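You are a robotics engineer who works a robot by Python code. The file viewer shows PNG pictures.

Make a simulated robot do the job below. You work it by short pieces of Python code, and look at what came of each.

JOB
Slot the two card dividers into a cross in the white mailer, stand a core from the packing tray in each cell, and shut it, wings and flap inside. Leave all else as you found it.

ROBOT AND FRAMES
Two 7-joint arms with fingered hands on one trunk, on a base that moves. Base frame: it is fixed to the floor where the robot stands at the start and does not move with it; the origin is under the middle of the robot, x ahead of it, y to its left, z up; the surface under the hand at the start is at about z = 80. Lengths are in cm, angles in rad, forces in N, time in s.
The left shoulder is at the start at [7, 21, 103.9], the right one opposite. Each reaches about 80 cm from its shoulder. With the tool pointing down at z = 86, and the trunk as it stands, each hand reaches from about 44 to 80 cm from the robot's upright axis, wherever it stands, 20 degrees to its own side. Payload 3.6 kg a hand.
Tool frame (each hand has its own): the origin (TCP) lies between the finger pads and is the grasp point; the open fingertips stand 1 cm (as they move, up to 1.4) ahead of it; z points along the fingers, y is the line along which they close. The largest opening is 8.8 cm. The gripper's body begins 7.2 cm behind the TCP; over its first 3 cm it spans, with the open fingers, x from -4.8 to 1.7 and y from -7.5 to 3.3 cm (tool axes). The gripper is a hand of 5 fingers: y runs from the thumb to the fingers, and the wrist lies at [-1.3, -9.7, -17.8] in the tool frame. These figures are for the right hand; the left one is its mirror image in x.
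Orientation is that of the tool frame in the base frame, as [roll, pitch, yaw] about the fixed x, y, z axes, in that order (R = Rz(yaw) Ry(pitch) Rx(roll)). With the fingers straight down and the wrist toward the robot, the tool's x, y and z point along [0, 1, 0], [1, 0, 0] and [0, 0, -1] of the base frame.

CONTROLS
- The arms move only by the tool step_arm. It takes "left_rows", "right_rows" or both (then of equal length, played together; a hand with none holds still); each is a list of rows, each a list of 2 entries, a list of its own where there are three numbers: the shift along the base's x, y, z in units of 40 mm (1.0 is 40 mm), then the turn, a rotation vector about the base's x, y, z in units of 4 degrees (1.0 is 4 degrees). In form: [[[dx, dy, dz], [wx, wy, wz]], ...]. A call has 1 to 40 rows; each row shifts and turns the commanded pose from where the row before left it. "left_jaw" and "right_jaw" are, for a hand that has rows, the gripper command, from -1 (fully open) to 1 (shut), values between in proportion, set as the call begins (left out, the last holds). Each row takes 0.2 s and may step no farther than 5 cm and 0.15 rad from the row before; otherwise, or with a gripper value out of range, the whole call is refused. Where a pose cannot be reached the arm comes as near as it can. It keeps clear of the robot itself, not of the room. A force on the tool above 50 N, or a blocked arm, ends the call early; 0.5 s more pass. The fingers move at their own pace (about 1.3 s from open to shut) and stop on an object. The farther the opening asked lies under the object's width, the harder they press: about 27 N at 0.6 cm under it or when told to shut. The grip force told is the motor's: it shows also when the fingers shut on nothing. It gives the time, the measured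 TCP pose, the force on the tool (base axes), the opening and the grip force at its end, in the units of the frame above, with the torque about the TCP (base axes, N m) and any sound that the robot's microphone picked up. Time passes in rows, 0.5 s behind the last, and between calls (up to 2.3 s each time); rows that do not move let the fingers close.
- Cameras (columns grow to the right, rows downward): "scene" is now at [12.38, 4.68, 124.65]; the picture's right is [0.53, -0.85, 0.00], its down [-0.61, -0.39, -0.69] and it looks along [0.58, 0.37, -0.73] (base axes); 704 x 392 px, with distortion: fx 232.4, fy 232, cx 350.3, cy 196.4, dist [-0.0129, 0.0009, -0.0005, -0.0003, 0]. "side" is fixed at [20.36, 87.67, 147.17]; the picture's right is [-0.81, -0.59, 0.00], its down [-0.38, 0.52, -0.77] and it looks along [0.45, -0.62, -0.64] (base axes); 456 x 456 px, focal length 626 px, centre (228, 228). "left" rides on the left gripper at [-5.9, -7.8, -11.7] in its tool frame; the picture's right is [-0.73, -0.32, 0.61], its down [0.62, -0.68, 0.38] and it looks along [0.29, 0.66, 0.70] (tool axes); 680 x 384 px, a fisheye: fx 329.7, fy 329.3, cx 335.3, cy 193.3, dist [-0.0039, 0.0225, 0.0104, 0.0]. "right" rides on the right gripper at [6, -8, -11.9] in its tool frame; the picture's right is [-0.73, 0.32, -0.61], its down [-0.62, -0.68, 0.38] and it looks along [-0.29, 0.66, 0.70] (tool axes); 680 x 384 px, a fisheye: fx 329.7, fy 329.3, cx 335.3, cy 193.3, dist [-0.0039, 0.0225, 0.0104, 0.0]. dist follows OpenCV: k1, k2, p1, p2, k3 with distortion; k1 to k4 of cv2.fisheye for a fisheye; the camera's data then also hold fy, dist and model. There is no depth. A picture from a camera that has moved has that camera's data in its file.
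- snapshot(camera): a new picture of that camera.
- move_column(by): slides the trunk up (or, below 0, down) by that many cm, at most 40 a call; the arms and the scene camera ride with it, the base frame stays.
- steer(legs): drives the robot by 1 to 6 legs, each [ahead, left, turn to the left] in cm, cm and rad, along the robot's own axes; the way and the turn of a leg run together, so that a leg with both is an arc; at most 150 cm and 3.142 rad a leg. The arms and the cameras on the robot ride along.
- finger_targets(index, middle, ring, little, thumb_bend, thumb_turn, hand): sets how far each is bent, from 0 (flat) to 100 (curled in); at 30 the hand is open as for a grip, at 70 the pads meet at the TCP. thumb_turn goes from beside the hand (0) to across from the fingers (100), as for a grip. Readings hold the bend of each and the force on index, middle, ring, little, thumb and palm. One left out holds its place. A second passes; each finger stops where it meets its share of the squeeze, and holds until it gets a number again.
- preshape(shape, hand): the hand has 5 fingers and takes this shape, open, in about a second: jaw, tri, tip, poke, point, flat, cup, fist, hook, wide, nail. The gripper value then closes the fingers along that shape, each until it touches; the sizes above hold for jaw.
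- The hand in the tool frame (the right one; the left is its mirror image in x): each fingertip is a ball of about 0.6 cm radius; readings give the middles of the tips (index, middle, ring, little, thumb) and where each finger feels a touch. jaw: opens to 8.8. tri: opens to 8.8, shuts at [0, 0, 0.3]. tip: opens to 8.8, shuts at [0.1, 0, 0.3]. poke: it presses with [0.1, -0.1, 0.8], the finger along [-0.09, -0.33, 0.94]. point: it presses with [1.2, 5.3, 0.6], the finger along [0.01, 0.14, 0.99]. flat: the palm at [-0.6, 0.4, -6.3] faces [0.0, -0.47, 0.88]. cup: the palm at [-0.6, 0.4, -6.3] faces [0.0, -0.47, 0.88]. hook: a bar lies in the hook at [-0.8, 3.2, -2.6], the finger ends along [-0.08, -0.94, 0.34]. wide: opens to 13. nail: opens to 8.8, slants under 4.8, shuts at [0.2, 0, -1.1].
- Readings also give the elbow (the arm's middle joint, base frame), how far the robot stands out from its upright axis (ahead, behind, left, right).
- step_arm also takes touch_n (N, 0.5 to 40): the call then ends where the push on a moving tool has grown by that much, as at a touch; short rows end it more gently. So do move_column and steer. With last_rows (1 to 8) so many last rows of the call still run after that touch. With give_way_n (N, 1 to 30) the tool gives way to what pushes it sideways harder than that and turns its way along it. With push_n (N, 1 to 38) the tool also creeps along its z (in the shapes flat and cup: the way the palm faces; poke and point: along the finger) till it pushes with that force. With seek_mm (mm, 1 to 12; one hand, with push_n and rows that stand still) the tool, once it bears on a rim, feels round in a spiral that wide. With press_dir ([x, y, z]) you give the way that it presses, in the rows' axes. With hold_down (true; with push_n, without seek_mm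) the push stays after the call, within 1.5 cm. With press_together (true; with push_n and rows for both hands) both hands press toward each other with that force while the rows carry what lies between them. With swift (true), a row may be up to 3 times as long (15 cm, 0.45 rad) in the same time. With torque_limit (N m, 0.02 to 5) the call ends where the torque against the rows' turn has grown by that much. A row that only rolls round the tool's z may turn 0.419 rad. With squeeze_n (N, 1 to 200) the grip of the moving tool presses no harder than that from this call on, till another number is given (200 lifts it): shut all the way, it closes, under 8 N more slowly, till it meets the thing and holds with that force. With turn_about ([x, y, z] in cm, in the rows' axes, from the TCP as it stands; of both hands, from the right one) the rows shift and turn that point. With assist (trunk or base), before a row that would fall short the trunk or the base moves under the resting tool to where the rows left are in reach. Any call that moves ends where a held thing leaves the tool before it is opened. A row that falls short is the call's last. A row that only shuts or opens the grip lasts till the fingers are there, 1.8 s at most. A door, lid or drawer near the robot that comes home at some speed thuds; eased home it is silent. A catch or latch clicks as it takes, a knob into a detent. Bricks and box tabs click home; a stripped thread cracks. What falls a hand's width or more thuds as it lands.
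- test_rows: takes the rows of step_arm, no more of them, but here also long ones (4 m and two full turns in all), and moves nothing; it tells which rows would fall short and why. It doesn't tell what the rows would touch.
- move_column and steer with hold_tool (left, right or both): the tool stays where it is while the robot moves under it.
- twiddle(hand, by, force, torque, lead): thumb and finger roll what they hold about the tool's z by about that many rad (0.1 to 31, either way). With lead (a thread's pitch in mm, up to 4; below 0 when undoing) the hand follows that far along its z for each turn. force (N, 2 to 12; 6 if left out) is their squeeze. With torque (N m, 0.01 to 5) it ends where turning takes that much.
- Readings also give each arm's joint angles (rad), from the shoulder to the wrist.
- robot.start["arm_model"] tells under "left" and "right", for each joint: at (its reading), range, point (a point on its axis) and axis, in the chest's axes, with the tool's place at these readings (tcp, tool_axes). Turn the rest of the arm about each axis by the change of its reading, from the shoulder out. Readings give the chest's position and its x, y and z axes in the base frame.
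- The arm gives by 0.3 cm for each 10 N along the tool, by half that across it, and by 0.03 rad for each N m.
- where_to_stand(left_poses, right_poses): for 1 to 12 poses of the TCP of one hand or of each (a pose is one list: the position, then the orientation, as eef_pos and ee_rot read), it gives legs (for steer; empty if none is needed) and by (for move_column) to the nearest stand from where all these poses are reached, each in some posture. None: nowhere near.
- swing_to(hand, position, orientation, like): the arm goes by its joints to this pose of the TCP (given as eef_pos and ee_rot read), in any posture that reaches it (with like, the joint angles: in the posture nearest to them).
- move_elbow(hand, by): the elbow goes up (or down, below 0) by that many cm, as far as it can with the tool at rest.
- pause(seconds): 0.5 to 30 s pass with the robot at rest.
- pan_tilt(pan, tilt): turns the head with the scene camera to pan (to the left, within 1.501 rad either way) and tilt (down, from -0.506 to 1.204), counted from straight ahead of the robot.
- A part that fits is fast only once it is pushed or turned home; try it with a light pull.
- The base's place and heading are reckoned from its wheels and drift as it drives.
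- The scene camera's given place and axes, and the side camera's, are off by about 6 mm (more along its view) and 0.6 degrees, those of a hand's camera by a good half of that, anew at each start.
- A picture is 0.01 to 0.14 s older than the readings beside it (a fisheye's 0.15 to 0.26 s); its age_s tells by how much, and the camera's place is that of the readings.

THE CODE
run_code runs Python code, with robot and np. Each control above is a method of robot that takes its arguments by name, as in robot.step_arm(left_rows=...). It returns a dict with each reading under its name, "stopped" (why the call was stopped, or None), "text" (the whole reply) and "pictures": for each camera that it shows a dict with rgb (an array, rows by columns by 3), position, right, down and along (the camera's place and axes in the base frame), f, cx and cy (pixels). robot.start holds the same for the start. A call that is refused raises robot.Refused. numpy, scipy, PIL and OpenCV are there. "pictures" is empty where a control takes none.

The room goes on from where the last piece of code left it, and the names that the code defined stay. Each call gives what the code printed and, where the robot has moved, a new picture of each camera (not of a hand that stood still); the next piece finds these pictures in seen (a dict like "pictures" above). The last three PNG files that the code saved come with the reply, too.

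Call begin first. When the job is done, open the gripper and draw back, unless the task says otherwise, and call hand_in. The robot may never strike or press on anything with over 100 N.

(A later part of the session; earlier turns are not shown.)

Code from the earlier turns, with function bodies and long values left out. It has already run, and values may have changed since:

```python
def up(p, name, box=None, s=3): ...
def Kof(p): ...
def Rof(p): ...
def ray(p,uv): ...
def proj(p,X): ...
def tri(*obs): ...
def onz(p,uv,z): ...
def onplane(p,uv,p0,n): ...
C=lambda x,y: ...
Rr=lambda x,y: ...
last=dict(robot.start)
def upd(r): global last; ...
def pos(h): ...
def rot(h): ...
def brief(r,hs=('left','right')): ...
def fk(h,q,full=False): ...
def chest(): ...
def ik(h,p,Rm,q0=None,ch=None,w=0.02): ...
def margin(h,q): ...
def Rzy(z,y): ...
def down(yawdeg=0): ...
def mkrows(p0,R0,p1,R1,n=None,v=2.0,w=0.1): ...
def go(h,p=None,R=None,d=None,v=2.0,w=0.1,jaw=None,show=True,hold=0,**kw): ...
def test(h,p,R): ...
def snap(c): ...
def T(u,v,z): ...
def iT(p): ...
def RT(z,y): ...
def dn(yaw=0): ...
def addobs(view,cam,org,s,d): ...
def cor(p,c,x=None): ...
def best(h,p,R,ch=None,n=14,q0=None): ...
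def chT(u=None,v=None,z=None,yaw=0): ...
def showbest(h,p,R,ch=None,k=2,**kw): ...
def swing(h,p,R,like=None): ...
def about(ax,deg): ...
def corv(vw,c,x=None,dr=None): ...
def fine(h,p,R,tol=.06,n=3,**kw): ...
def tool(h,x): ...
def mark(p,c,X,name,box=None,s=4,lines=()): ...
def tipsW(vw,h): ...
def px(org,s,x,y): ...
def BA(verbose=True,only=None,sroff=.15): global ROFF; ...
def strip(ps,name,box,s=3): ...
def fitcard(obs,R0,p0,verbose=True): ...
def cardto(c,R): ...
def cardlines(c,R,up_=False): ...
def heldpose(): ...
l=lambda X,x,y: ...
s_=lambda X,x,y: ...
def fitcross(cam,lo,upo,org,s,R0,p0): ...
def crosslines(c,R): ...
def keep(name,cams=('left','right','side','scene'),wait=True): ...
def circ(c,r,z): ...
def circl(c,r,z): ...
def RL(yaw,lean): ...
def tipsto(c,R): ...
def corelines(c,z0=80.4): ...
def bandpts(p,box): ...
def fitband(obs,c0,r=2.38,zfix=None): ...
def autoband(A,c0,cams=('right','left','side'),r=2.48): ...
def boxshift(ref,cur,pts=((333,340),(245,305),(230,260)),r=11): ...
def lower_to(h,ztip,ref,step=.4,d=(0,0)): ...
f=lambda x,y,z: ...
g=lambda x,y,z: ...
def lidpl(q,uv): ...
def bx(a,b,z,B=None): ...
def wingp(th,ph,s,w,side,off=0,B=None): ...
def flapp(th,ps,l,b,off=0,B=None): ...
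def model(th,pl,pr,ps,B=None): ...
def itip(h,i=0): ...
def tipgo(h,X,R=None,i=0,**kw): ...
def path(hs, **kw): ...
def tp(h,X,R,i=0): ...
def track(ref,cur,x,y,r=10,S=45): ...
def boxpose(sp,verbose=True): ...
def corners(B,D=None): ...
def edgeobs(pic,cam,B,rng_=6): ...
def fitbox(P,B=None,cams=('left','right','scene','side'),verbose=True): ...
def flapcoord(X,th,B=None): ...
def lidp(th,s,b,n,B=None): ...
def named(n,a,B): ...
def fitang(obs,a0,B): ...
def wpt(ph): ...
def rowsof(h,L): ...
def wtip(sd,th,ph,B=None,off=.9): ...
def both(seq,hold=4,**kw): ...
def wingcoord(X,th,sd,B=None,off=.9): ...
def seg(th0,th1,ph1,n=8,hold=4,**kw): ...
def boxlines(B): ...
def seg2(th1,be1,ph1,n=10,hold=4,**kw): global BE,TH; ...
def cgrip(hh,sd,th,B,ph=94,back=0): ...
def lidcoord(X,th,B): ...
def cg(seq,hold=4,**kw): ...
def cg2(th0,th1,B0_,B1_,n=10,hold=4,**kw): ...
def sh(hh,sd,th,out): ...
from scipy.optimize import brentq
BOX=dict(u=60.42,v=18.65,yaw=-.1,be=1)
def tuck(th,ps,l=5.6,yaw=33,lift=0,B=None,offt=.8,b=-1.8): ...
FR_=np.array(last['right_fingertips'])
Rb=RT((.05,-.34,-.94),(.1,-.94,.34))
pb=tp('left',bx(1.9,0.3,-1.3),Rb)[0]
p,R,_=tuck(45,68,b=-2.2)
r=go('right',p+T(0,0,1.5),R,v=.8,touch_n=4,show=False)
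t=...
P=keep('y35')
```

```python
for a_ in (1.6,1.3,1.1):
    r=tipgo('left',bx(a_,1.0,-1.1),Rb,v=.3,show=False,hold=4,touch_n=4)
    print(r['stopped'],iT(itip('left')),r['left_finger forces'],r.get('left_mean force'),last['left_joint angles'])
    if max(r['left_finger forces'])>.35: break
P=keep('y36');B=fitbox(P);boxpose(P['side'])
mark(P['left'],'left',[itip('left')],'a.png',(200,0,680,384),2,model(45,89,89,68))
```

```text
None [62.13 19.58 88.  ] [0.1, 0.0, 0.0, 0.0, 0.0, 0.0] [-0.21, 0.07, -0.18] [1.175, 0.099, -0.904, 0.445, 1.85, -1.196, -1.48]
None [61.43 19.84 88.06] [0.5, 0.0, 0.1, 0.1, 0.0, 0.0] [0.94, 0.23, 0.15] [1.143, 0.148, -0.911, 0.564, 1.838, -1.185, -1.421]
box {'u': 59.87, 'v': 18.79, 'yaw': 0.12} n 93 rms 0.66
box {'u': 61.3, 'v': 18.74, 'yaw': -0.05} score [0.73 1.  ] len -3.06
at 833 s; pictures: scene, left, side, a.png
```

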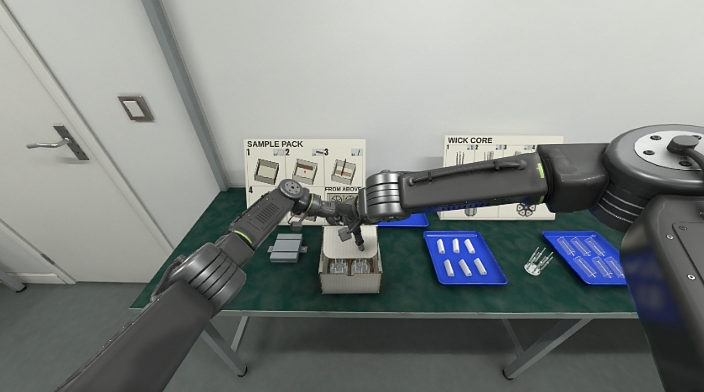

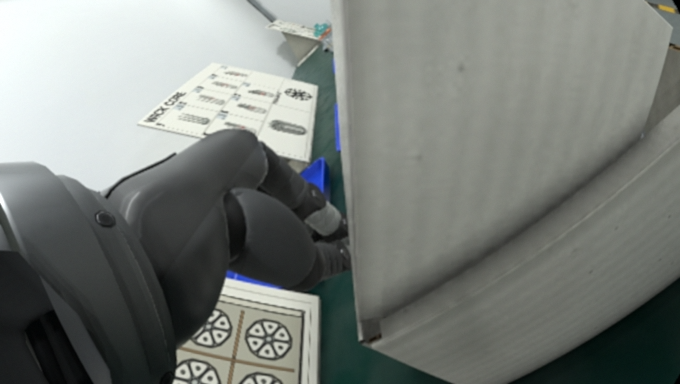

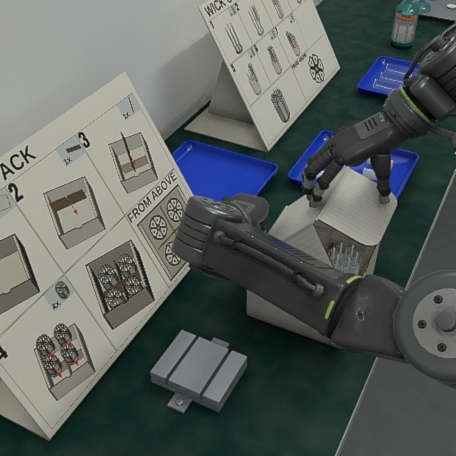

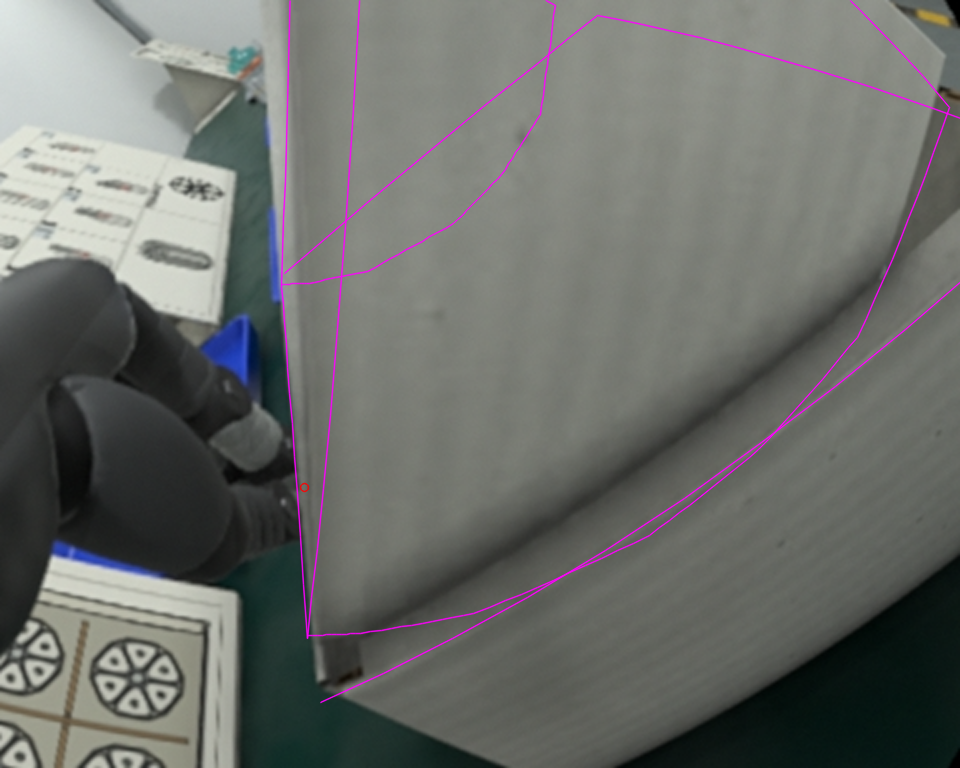

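```python
print(last['right_finger forces'],last['right_mean force'],last['left_finger forces'])
BOX=dict(u=59.87,v=18.72,yaw=0,be=1)
mark(P['right'],'right',[],'b.png',(0,0,480,384),2,model(52,89,89,68))
mark(P['side'],'side',[],'c.png',(200,130,420,360),4,model(52,89,89,68))
mark(P['scene'],'scene',[],'a.png',(290,190,410,310),7,model(52,89,89,68))
print([lidcoord(itip('right',i),52,BOX).round(1) for i in range(5)])
```

```text
[0.0, 0.1, 0.1, 0.1, 0.0, 0.0] [0.01, -0.27, -0.36] [0.6, 0.0, 0.0, 0.0, 0.0, 0.0]
[array([11.9,  3. , -0.8]), array([11.6,  1.9, -1.5]), array([11.2,  0.9, -2.6]), array([12.1, -0.3, -4. ]), array([16.3, -2.4,  5.4])]
at 833 s; pictures: b.png, c.png, a.png
```

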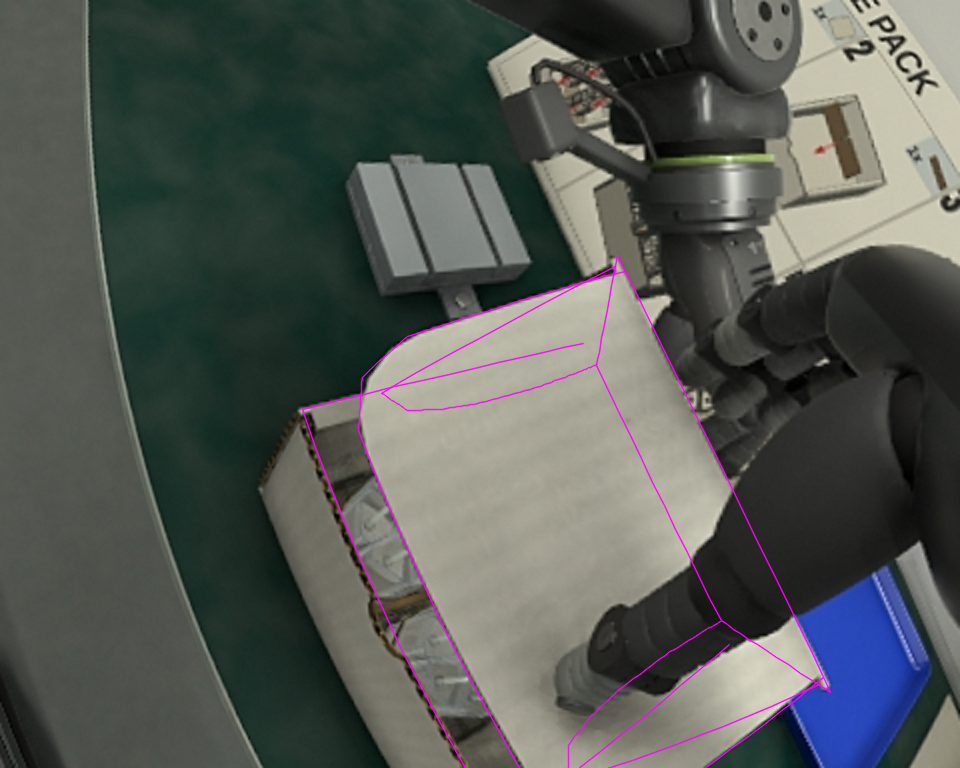

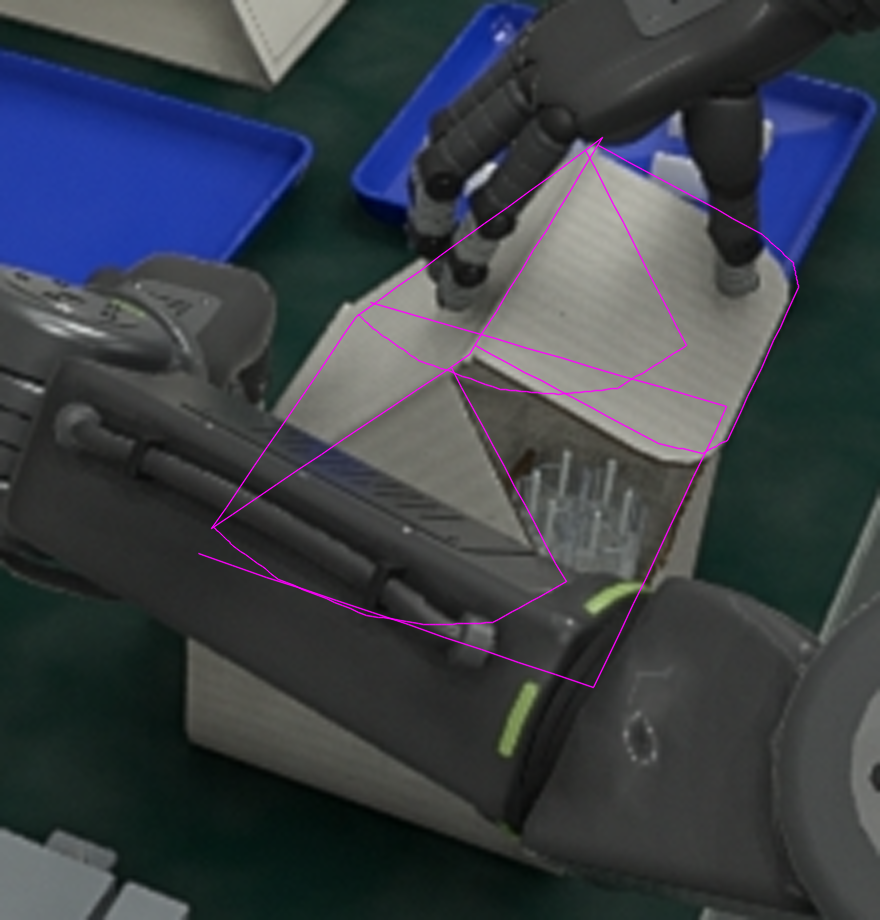

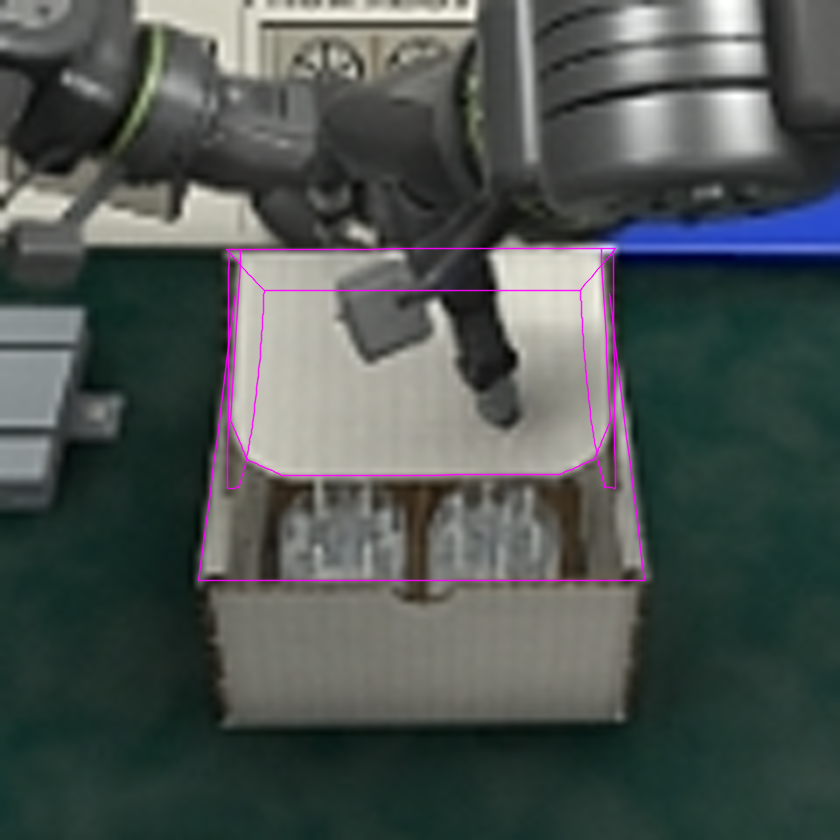

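```python
def tk(pts,n=7,hold=4,**kw):
    seq=[]
    for (a0,b0),(a1,b1) in zip(pts[:-1],pts[1:]): seq+=[(a0+(a1-a0)*t,b0+(b1-b0)*t) for t in np.linspace(0,1,n+1)[1:]]
    r=path({'right':[tuck(*x,b=-2.2)[:2] for x in seq+[seq[-1]]*hold]},**kw)
    if r['stopped']: print(r['stopped']);return r
    print(pts[-1],'R',iT(np.array(r['right_mean force'])),r['right_finger forces'],'L',iT(np.array(r['left_mean force'])),r['left_finger forces'][:2]);return r
r=tk([(52,68),(47,74),(45,90)],touch_n=6);ims=[snap('side')];ir=[snap('right')]
if not r['stopped']: r=tk([(45,90),(43,103),(40.5,111)],touch_n=6)
P=keep('y37');B=fitbox(P)
mark(P['right'],'right',[],'b.png',(0,0,480,384),2,model(40.5,89,89,111))
mark(P['side'],'side',[],'c.png',(200,130,420,360),4,model(40.5,89,89,111))
mark(P['scene'],'scene',[],'a.png',(290,190,410,310),7,model(40.5,89,89,111))
```

```text
(45, 90) R [-0.67  0.11  1.63] [0.6, 0.1, 0.0, 0.0, 1.0, 0.0] L [ 0.59 -0.26 -0.08] [0.7, 0.0]
stopped in row 13 (right hand): the held thing left the tool; the commanded pose is now the measured one
box {'u': 59.9, 'v': 18.74, 'yaw': -0.09} n 64 rms 0.75
at 840 s; pictures: scene, right, side, b.png, c.png, a.png
```

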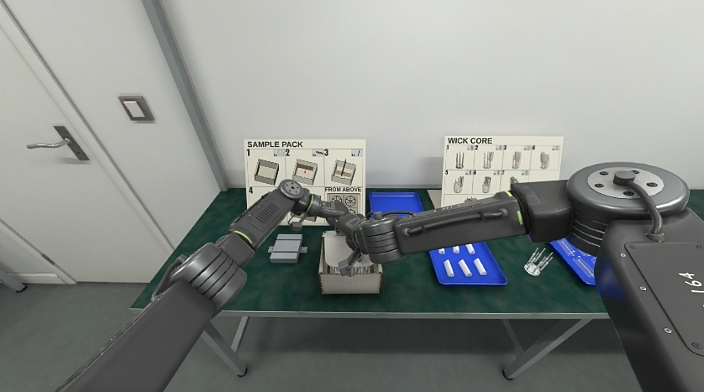

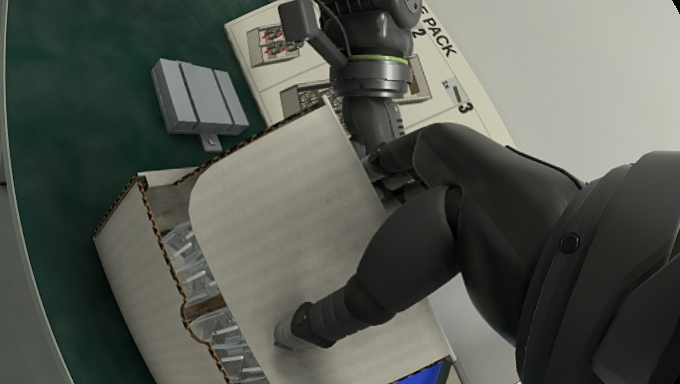

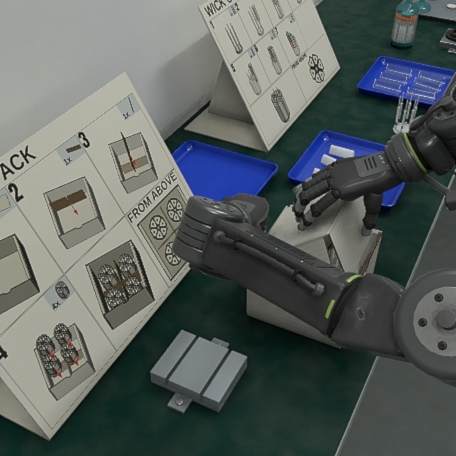

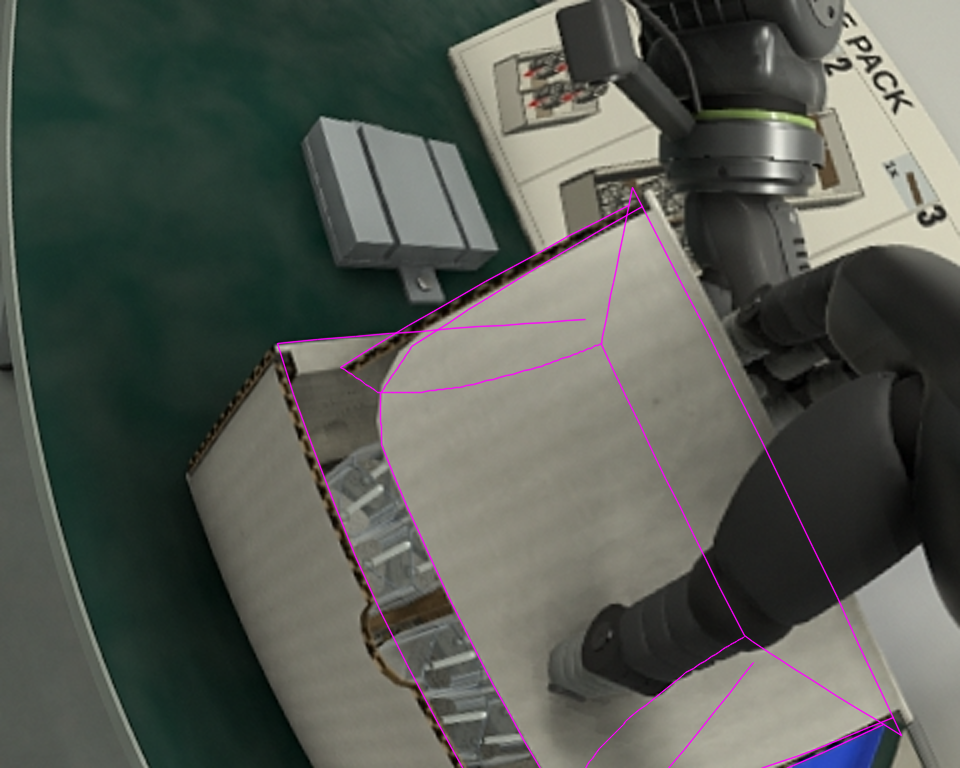

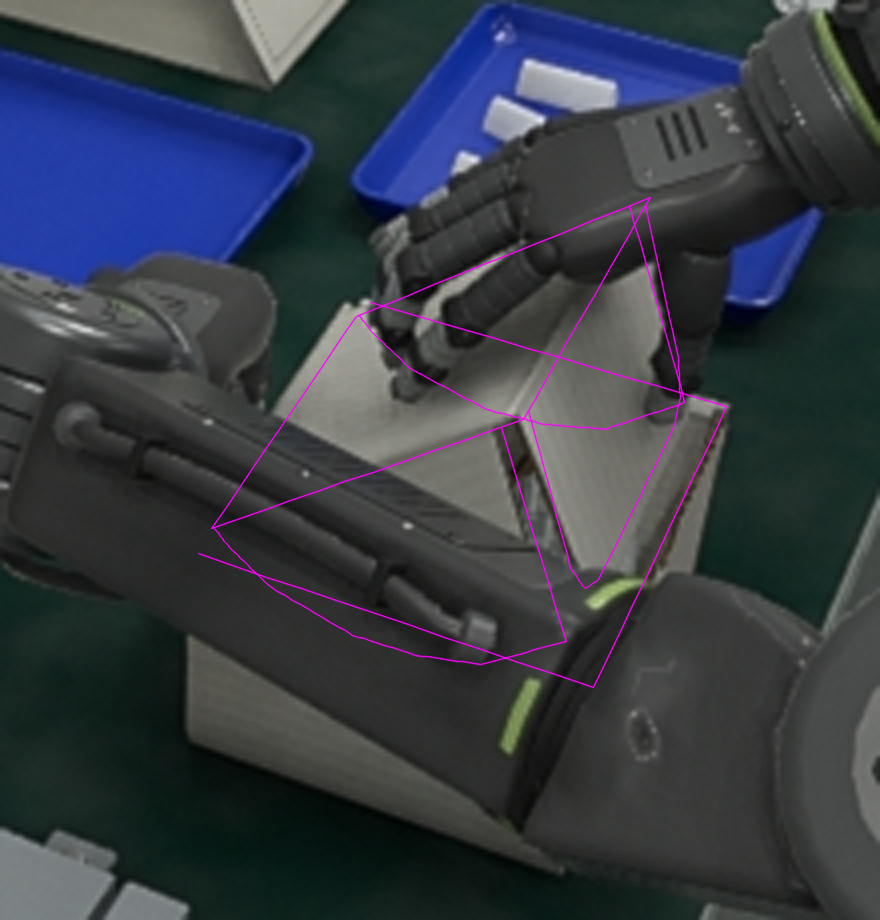

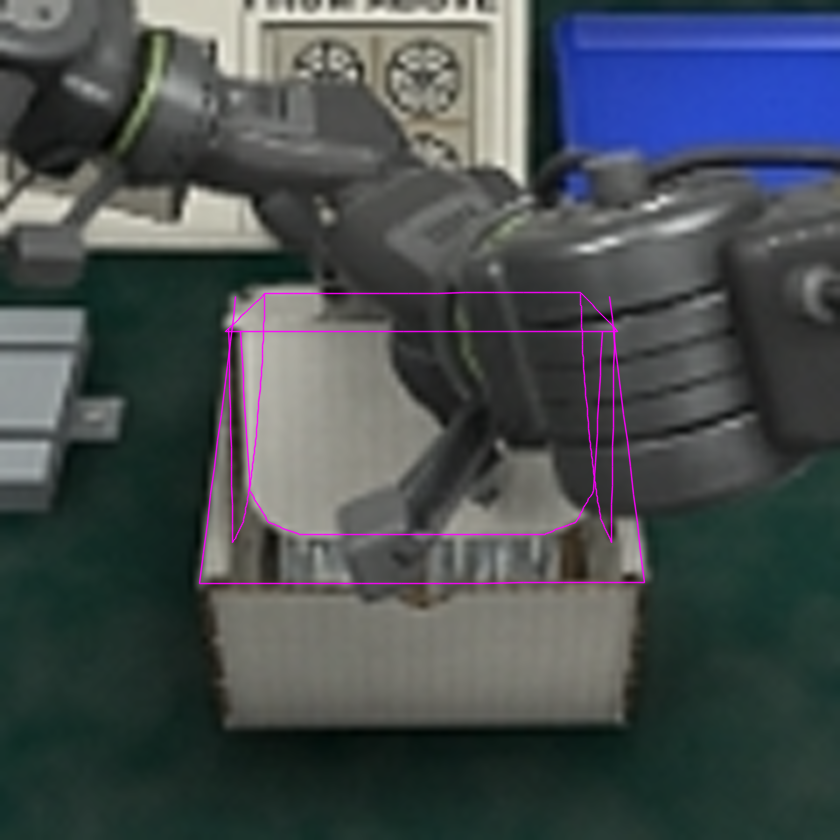

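```python
print(last['right_finger forces'],last['right_mean force'],last['left_mean force'],last['right_fingertips'])
print(flapcoord(itip('right',4),40.5),lidcoord(itip('right'),40.5,BOX))
r=tk([(40.5,110.5),(36,110.5),(32,108.5)],n=6,touch_n=6)
P=keep('y38');B=fitbox(P);print(last['right_finger forces'])
mark(P['right'],'right',[],'b.png',(0,0,480,384),2,model(32,89,89,108.5))
up(P['right'],'a.png',(80,120,340,384),4)
up(P['side'],'c.png',(260,170,420,340),6)
```

```text
[1.8, 0.0, 0.1, 0.0, 1.6, 0.0] [-0.13, -0.43, 1.46] [0.72, -0.29, 0.23] [[0.53, 4.34, 0.36], [-0.85, 4.32, 0.3], [-2.33, 4.79, 0.0], [-3.82, 5.13, -1.83], [0.16, -4.77, 0.23]]
(np.float64(111.49264408310586), np.float64(5.325272840600983)) [ 8.02  3.18 -0.93]
(32, 108.5) R [0.11 0.07 0.94] [1.6, 0.1, 0.1, 0.0, 1.3, 0.1] L [ 0.39 -0.12  0.14] [0.4, 0.0]
box {'u': 60.12, 'v': 18.35, 'yaw': -1.59} n 70 rms 1.16
[1.6, 0.0, 0.0, 0.0, 1.5, 0.0]
at 844 s; pictures: scene, right, side, b.png, a.png, c.png
```

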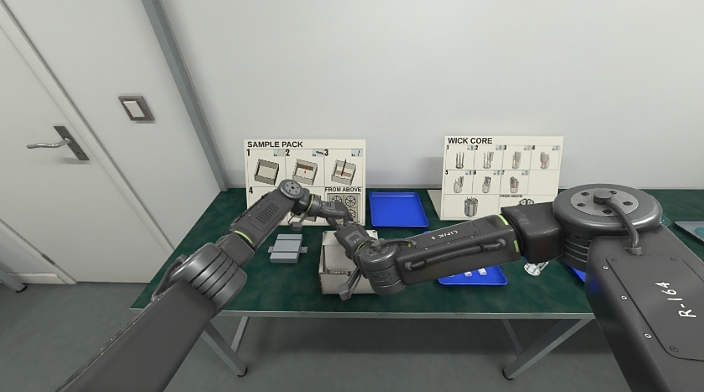

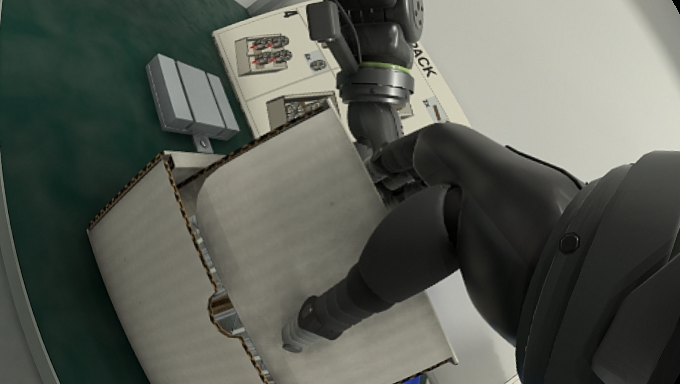

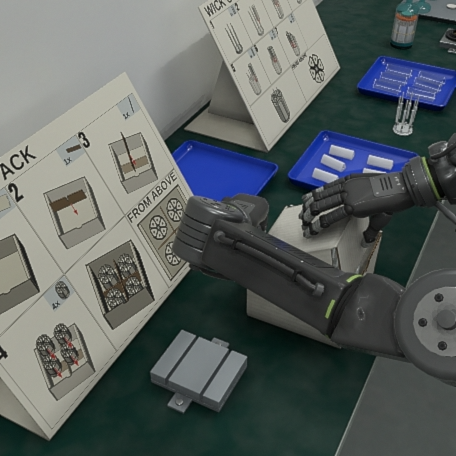

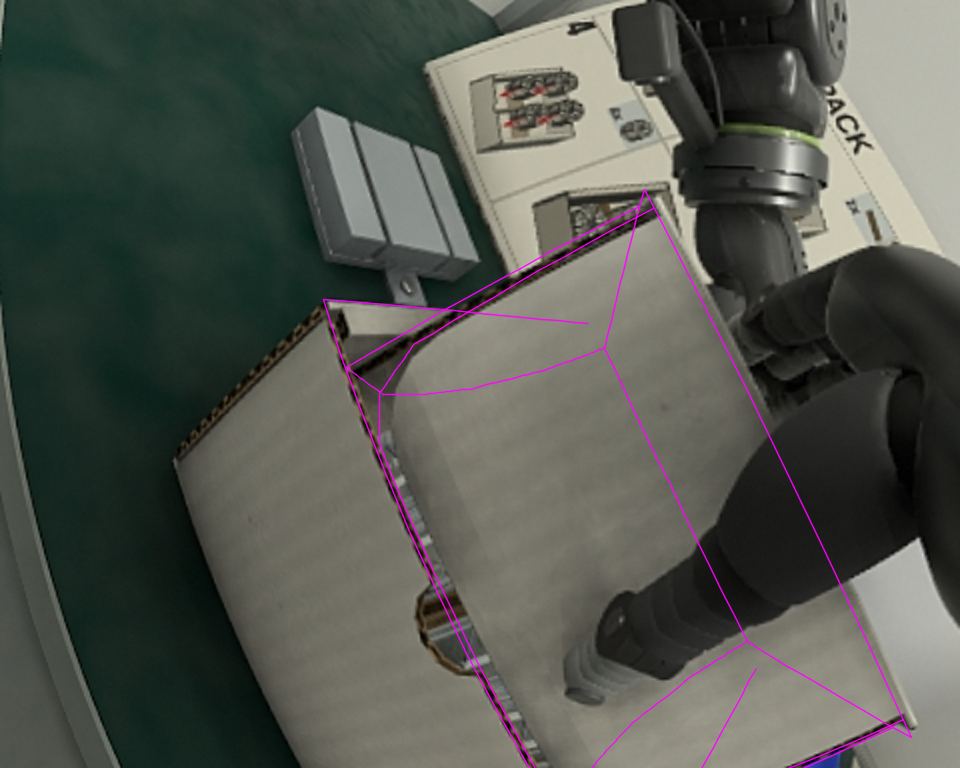

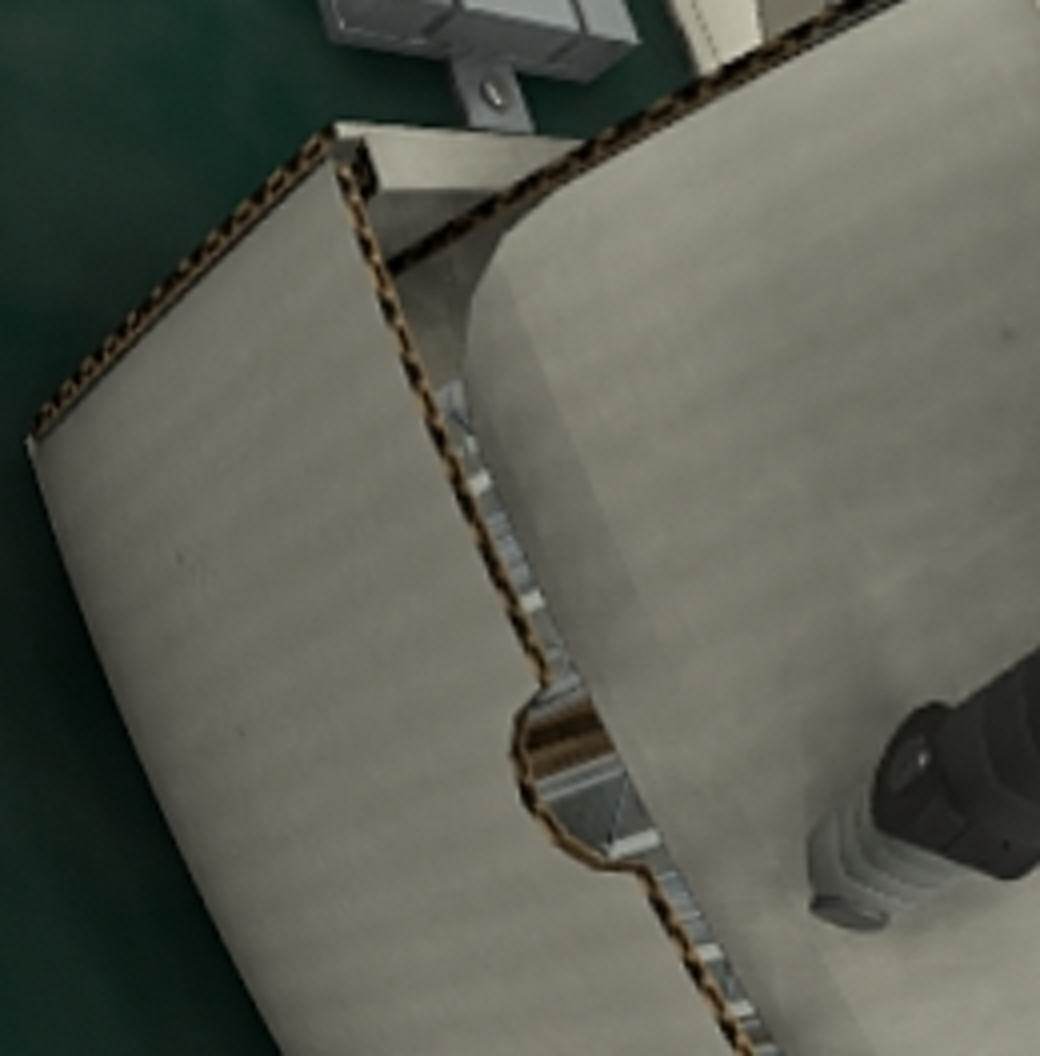

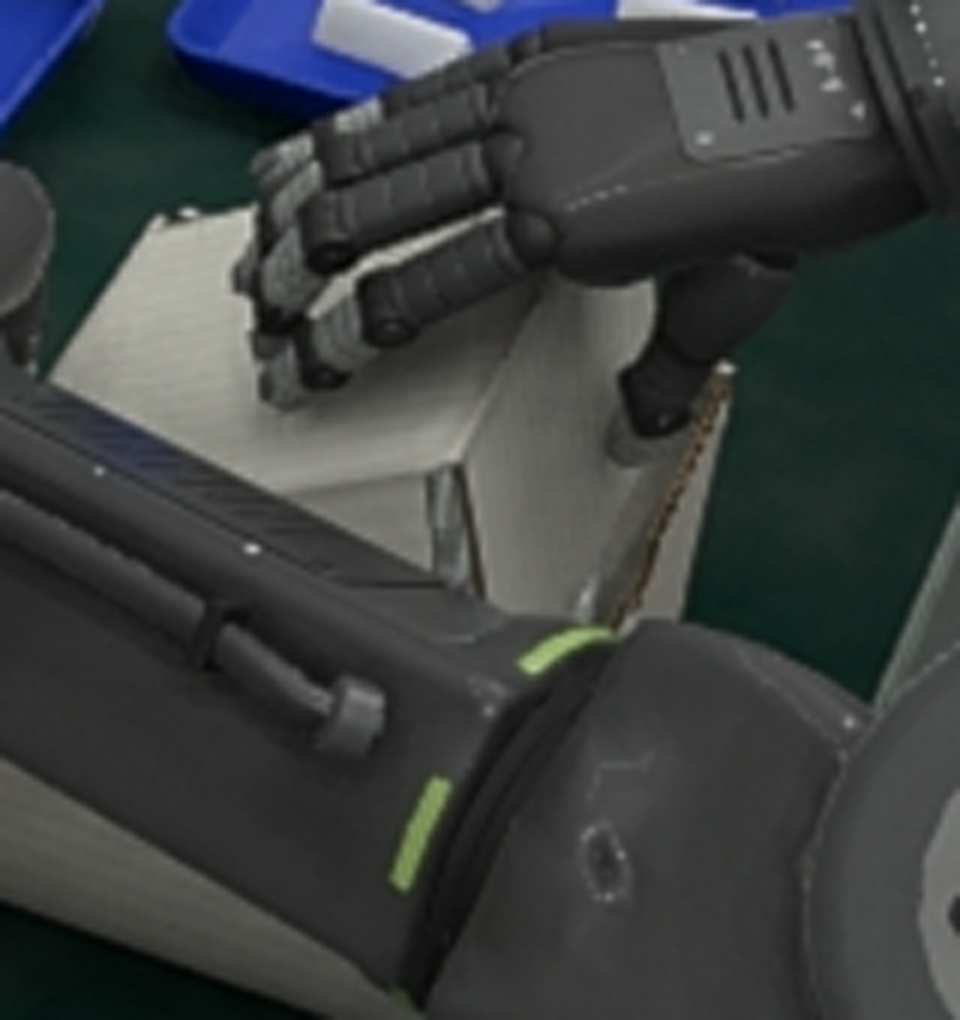

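```python
print(last['right_fingertips'],flapcoord(itip('right',4),32.5),lidcoord(itip('right'),32,BOX))
FR_=np.array(last['right_fingertips']);ps0,l0=flapcoord(itip('right',4),32.5)
seq=[(32.3+(28.5-32.3)*t,ps0-1+(107-ps0+1)*t,l0+(4.9-l0)*t) for t in np.linspace(0,1,9)[1:]]
r=path({'right':[tuck(a_,b_,l=l,b=-2.2)[:2] for a_,b_,l in seq+[seq[-1]]*4]},touch_n=6);print(r['stopped'])
P=keep('y39');print(last['right_finger forces'],iT(np.array(last['right_mean force'])),iT(np.array(last['left_mean force'])),iT(itip('right',4)),last['right_joint angles'])
mark(P['right'],'right',[],'b.png',(0,0,480,384),2,model(28.5,89,89,107))
up(P['right'],'a.png',(80,120,340,384),4)
up(P['side'],'c.png',(260,170,420,340),6)
```

```text
[[0.4, 4.31, 0.25], [-0.85, 4.32, 0.3], [-2.33, 4.79, 0.0], [-3.82, 5.13, -1.83], [-0.05, -4.74, 0.19]] (np.float64(112.61824680680547), np.float64(5.516999560205517)) [ 8.11  3.23 -0.85]
stopped in row 9 (right hand): the held thing left the tool; the commanded pose is now the measured one
[0.0, 0.0, 0.1, 0.0, 1.2, 0.1] [-1.13 -1.11  0.37] [ 0.89 -0.06  0.06] [46.82 16.36 91.26] [1.644, 0.457, -2.016, 2.007, 0.326, -1.026, 1.47]
at 847 s; pictures: scene, side, b.png, a.png, c.png
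```

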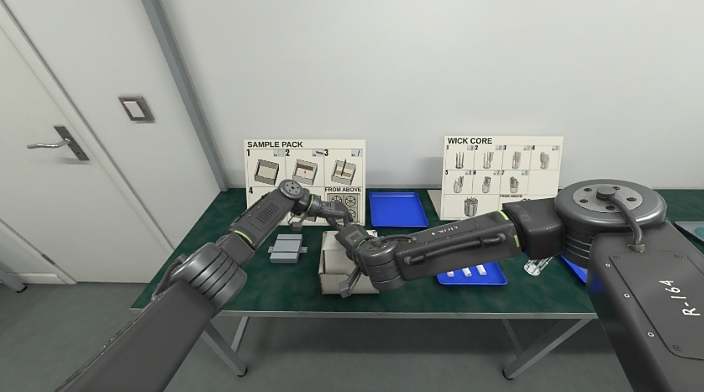

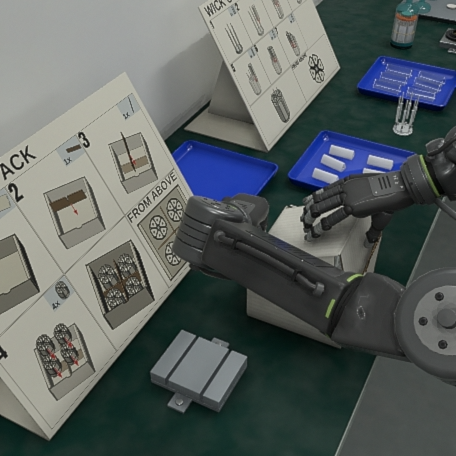

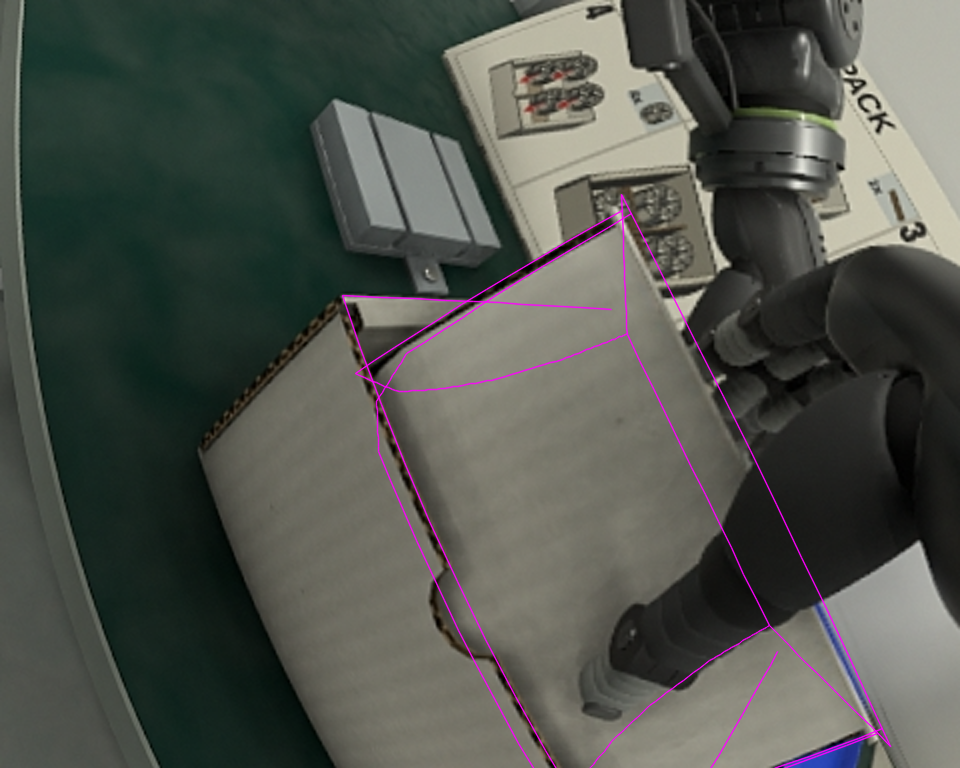

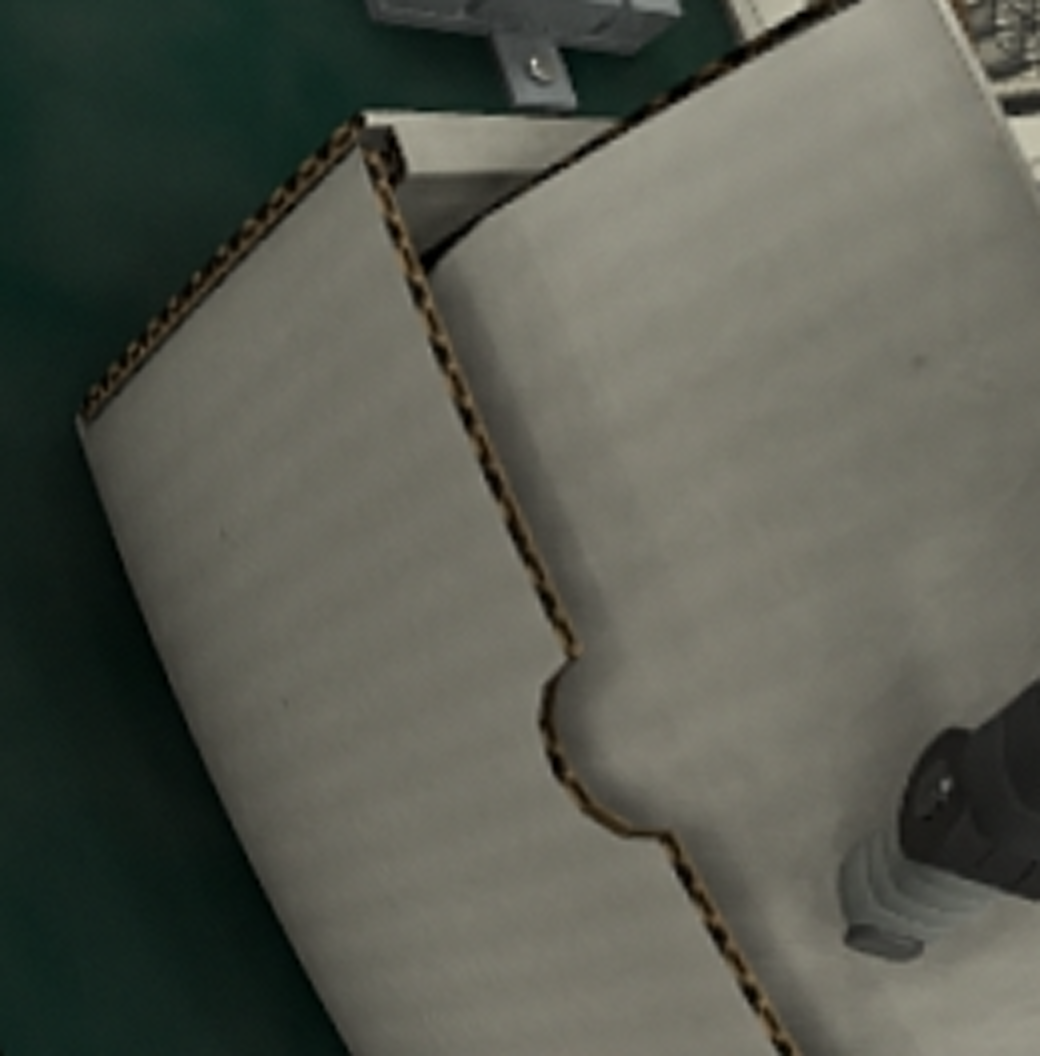

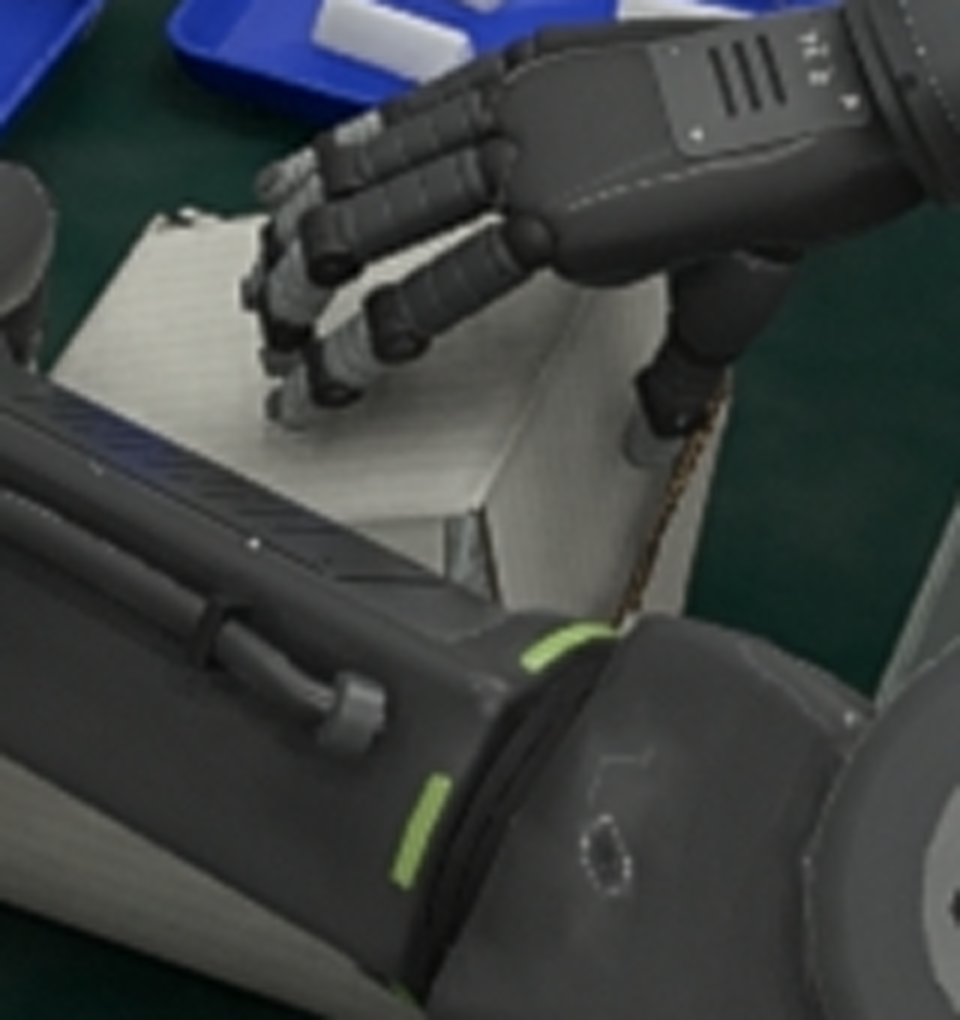

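```python
FR_=np.array(last['right_fingertips']);c0=lidcoord(itip('right'),27.5,BOX);print(c0)
ax=bx(0,1,0)-bx(0,0,0);pit0=np.degrees(np.linalg.norm((rot('right')*dn(33).inv()).as_rotvec()));print(pit0)
def press(th,s,b,pit,n=-.85):
    R=about(ax,-pit)*dn(33);return lidp(th,s,b,n)-R.apply(FR_[0]),R
def pr(x0,x1,n=8,hold=4,**kw):
    x0,x1=np.array(x0,float),np.array(x1,float)
    r=path({'right':[press(*(x0+(x1-x0)*t)) for t in list(np.linspace(0,1,n+1)[1:])+[1]*hold]},**kw)
    if r['stopped']: print(r['stopped']);upd(robot.pause(seconds=.5))
    print(x1,'R',iT(np.array(last['right_mean force'])),last['right_finger forces'],'L',iT(np.array(last['left_mean force'])),last['left_finger forces'][:2]);return r
x0=(27.5,c0[0],c0[1],pit0,c0[2]);x1=(27.5,c0[0]+1.6,2.6,pit0-8,-.85)
r=pr(x0,x1,touch_n=5);Pa=keep('y40',('right','side'))
x2=(23,10.2,2.0,10,-.85);x3=(18,10.3,1.5,8,-.85)
if not r['stopped']: r=pr(x1,x2,touch_n=5)
if not r['stopped']: r=pr(x2,x3,touch_n=4)
P=keep('y41')
strip([Pa['right'],P['right']],'a.png',(60,60,420,384),2)
strip([Pa['side'],P['side']],'b.png',(240,170,420,360),4)
```

```text
[ 7.74  3.18 -0.98]
22.61210502483412
[27.5   9.34  2.6  14.61 -0.85] R [0.01 0.11 0.06] [0.1, 0.1, 0.0, 0.1, 0.1, 0.1] L [0.38 0.04 0.4 ] [0.5, 0.1]
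[23.   10.2   2.   10.   -0.85] R [0.02 0.07 0.47] [1.7, 0.0, 0.1, 0.1, 0.0, 0.1] L [ 0.24 -0.27  0.  ] [0.4, 0.0]
[18.   10.3   1.5   8.   -0.85] R [0.87 0.31 0.63] [0.0, 0.0, 0.1, 0.0, 0.0, 0.0] L [0.39 0.05 0.33] [0.4, 0.1]
at 856 s; pictures: scene, right, side, a.png, b.png
```

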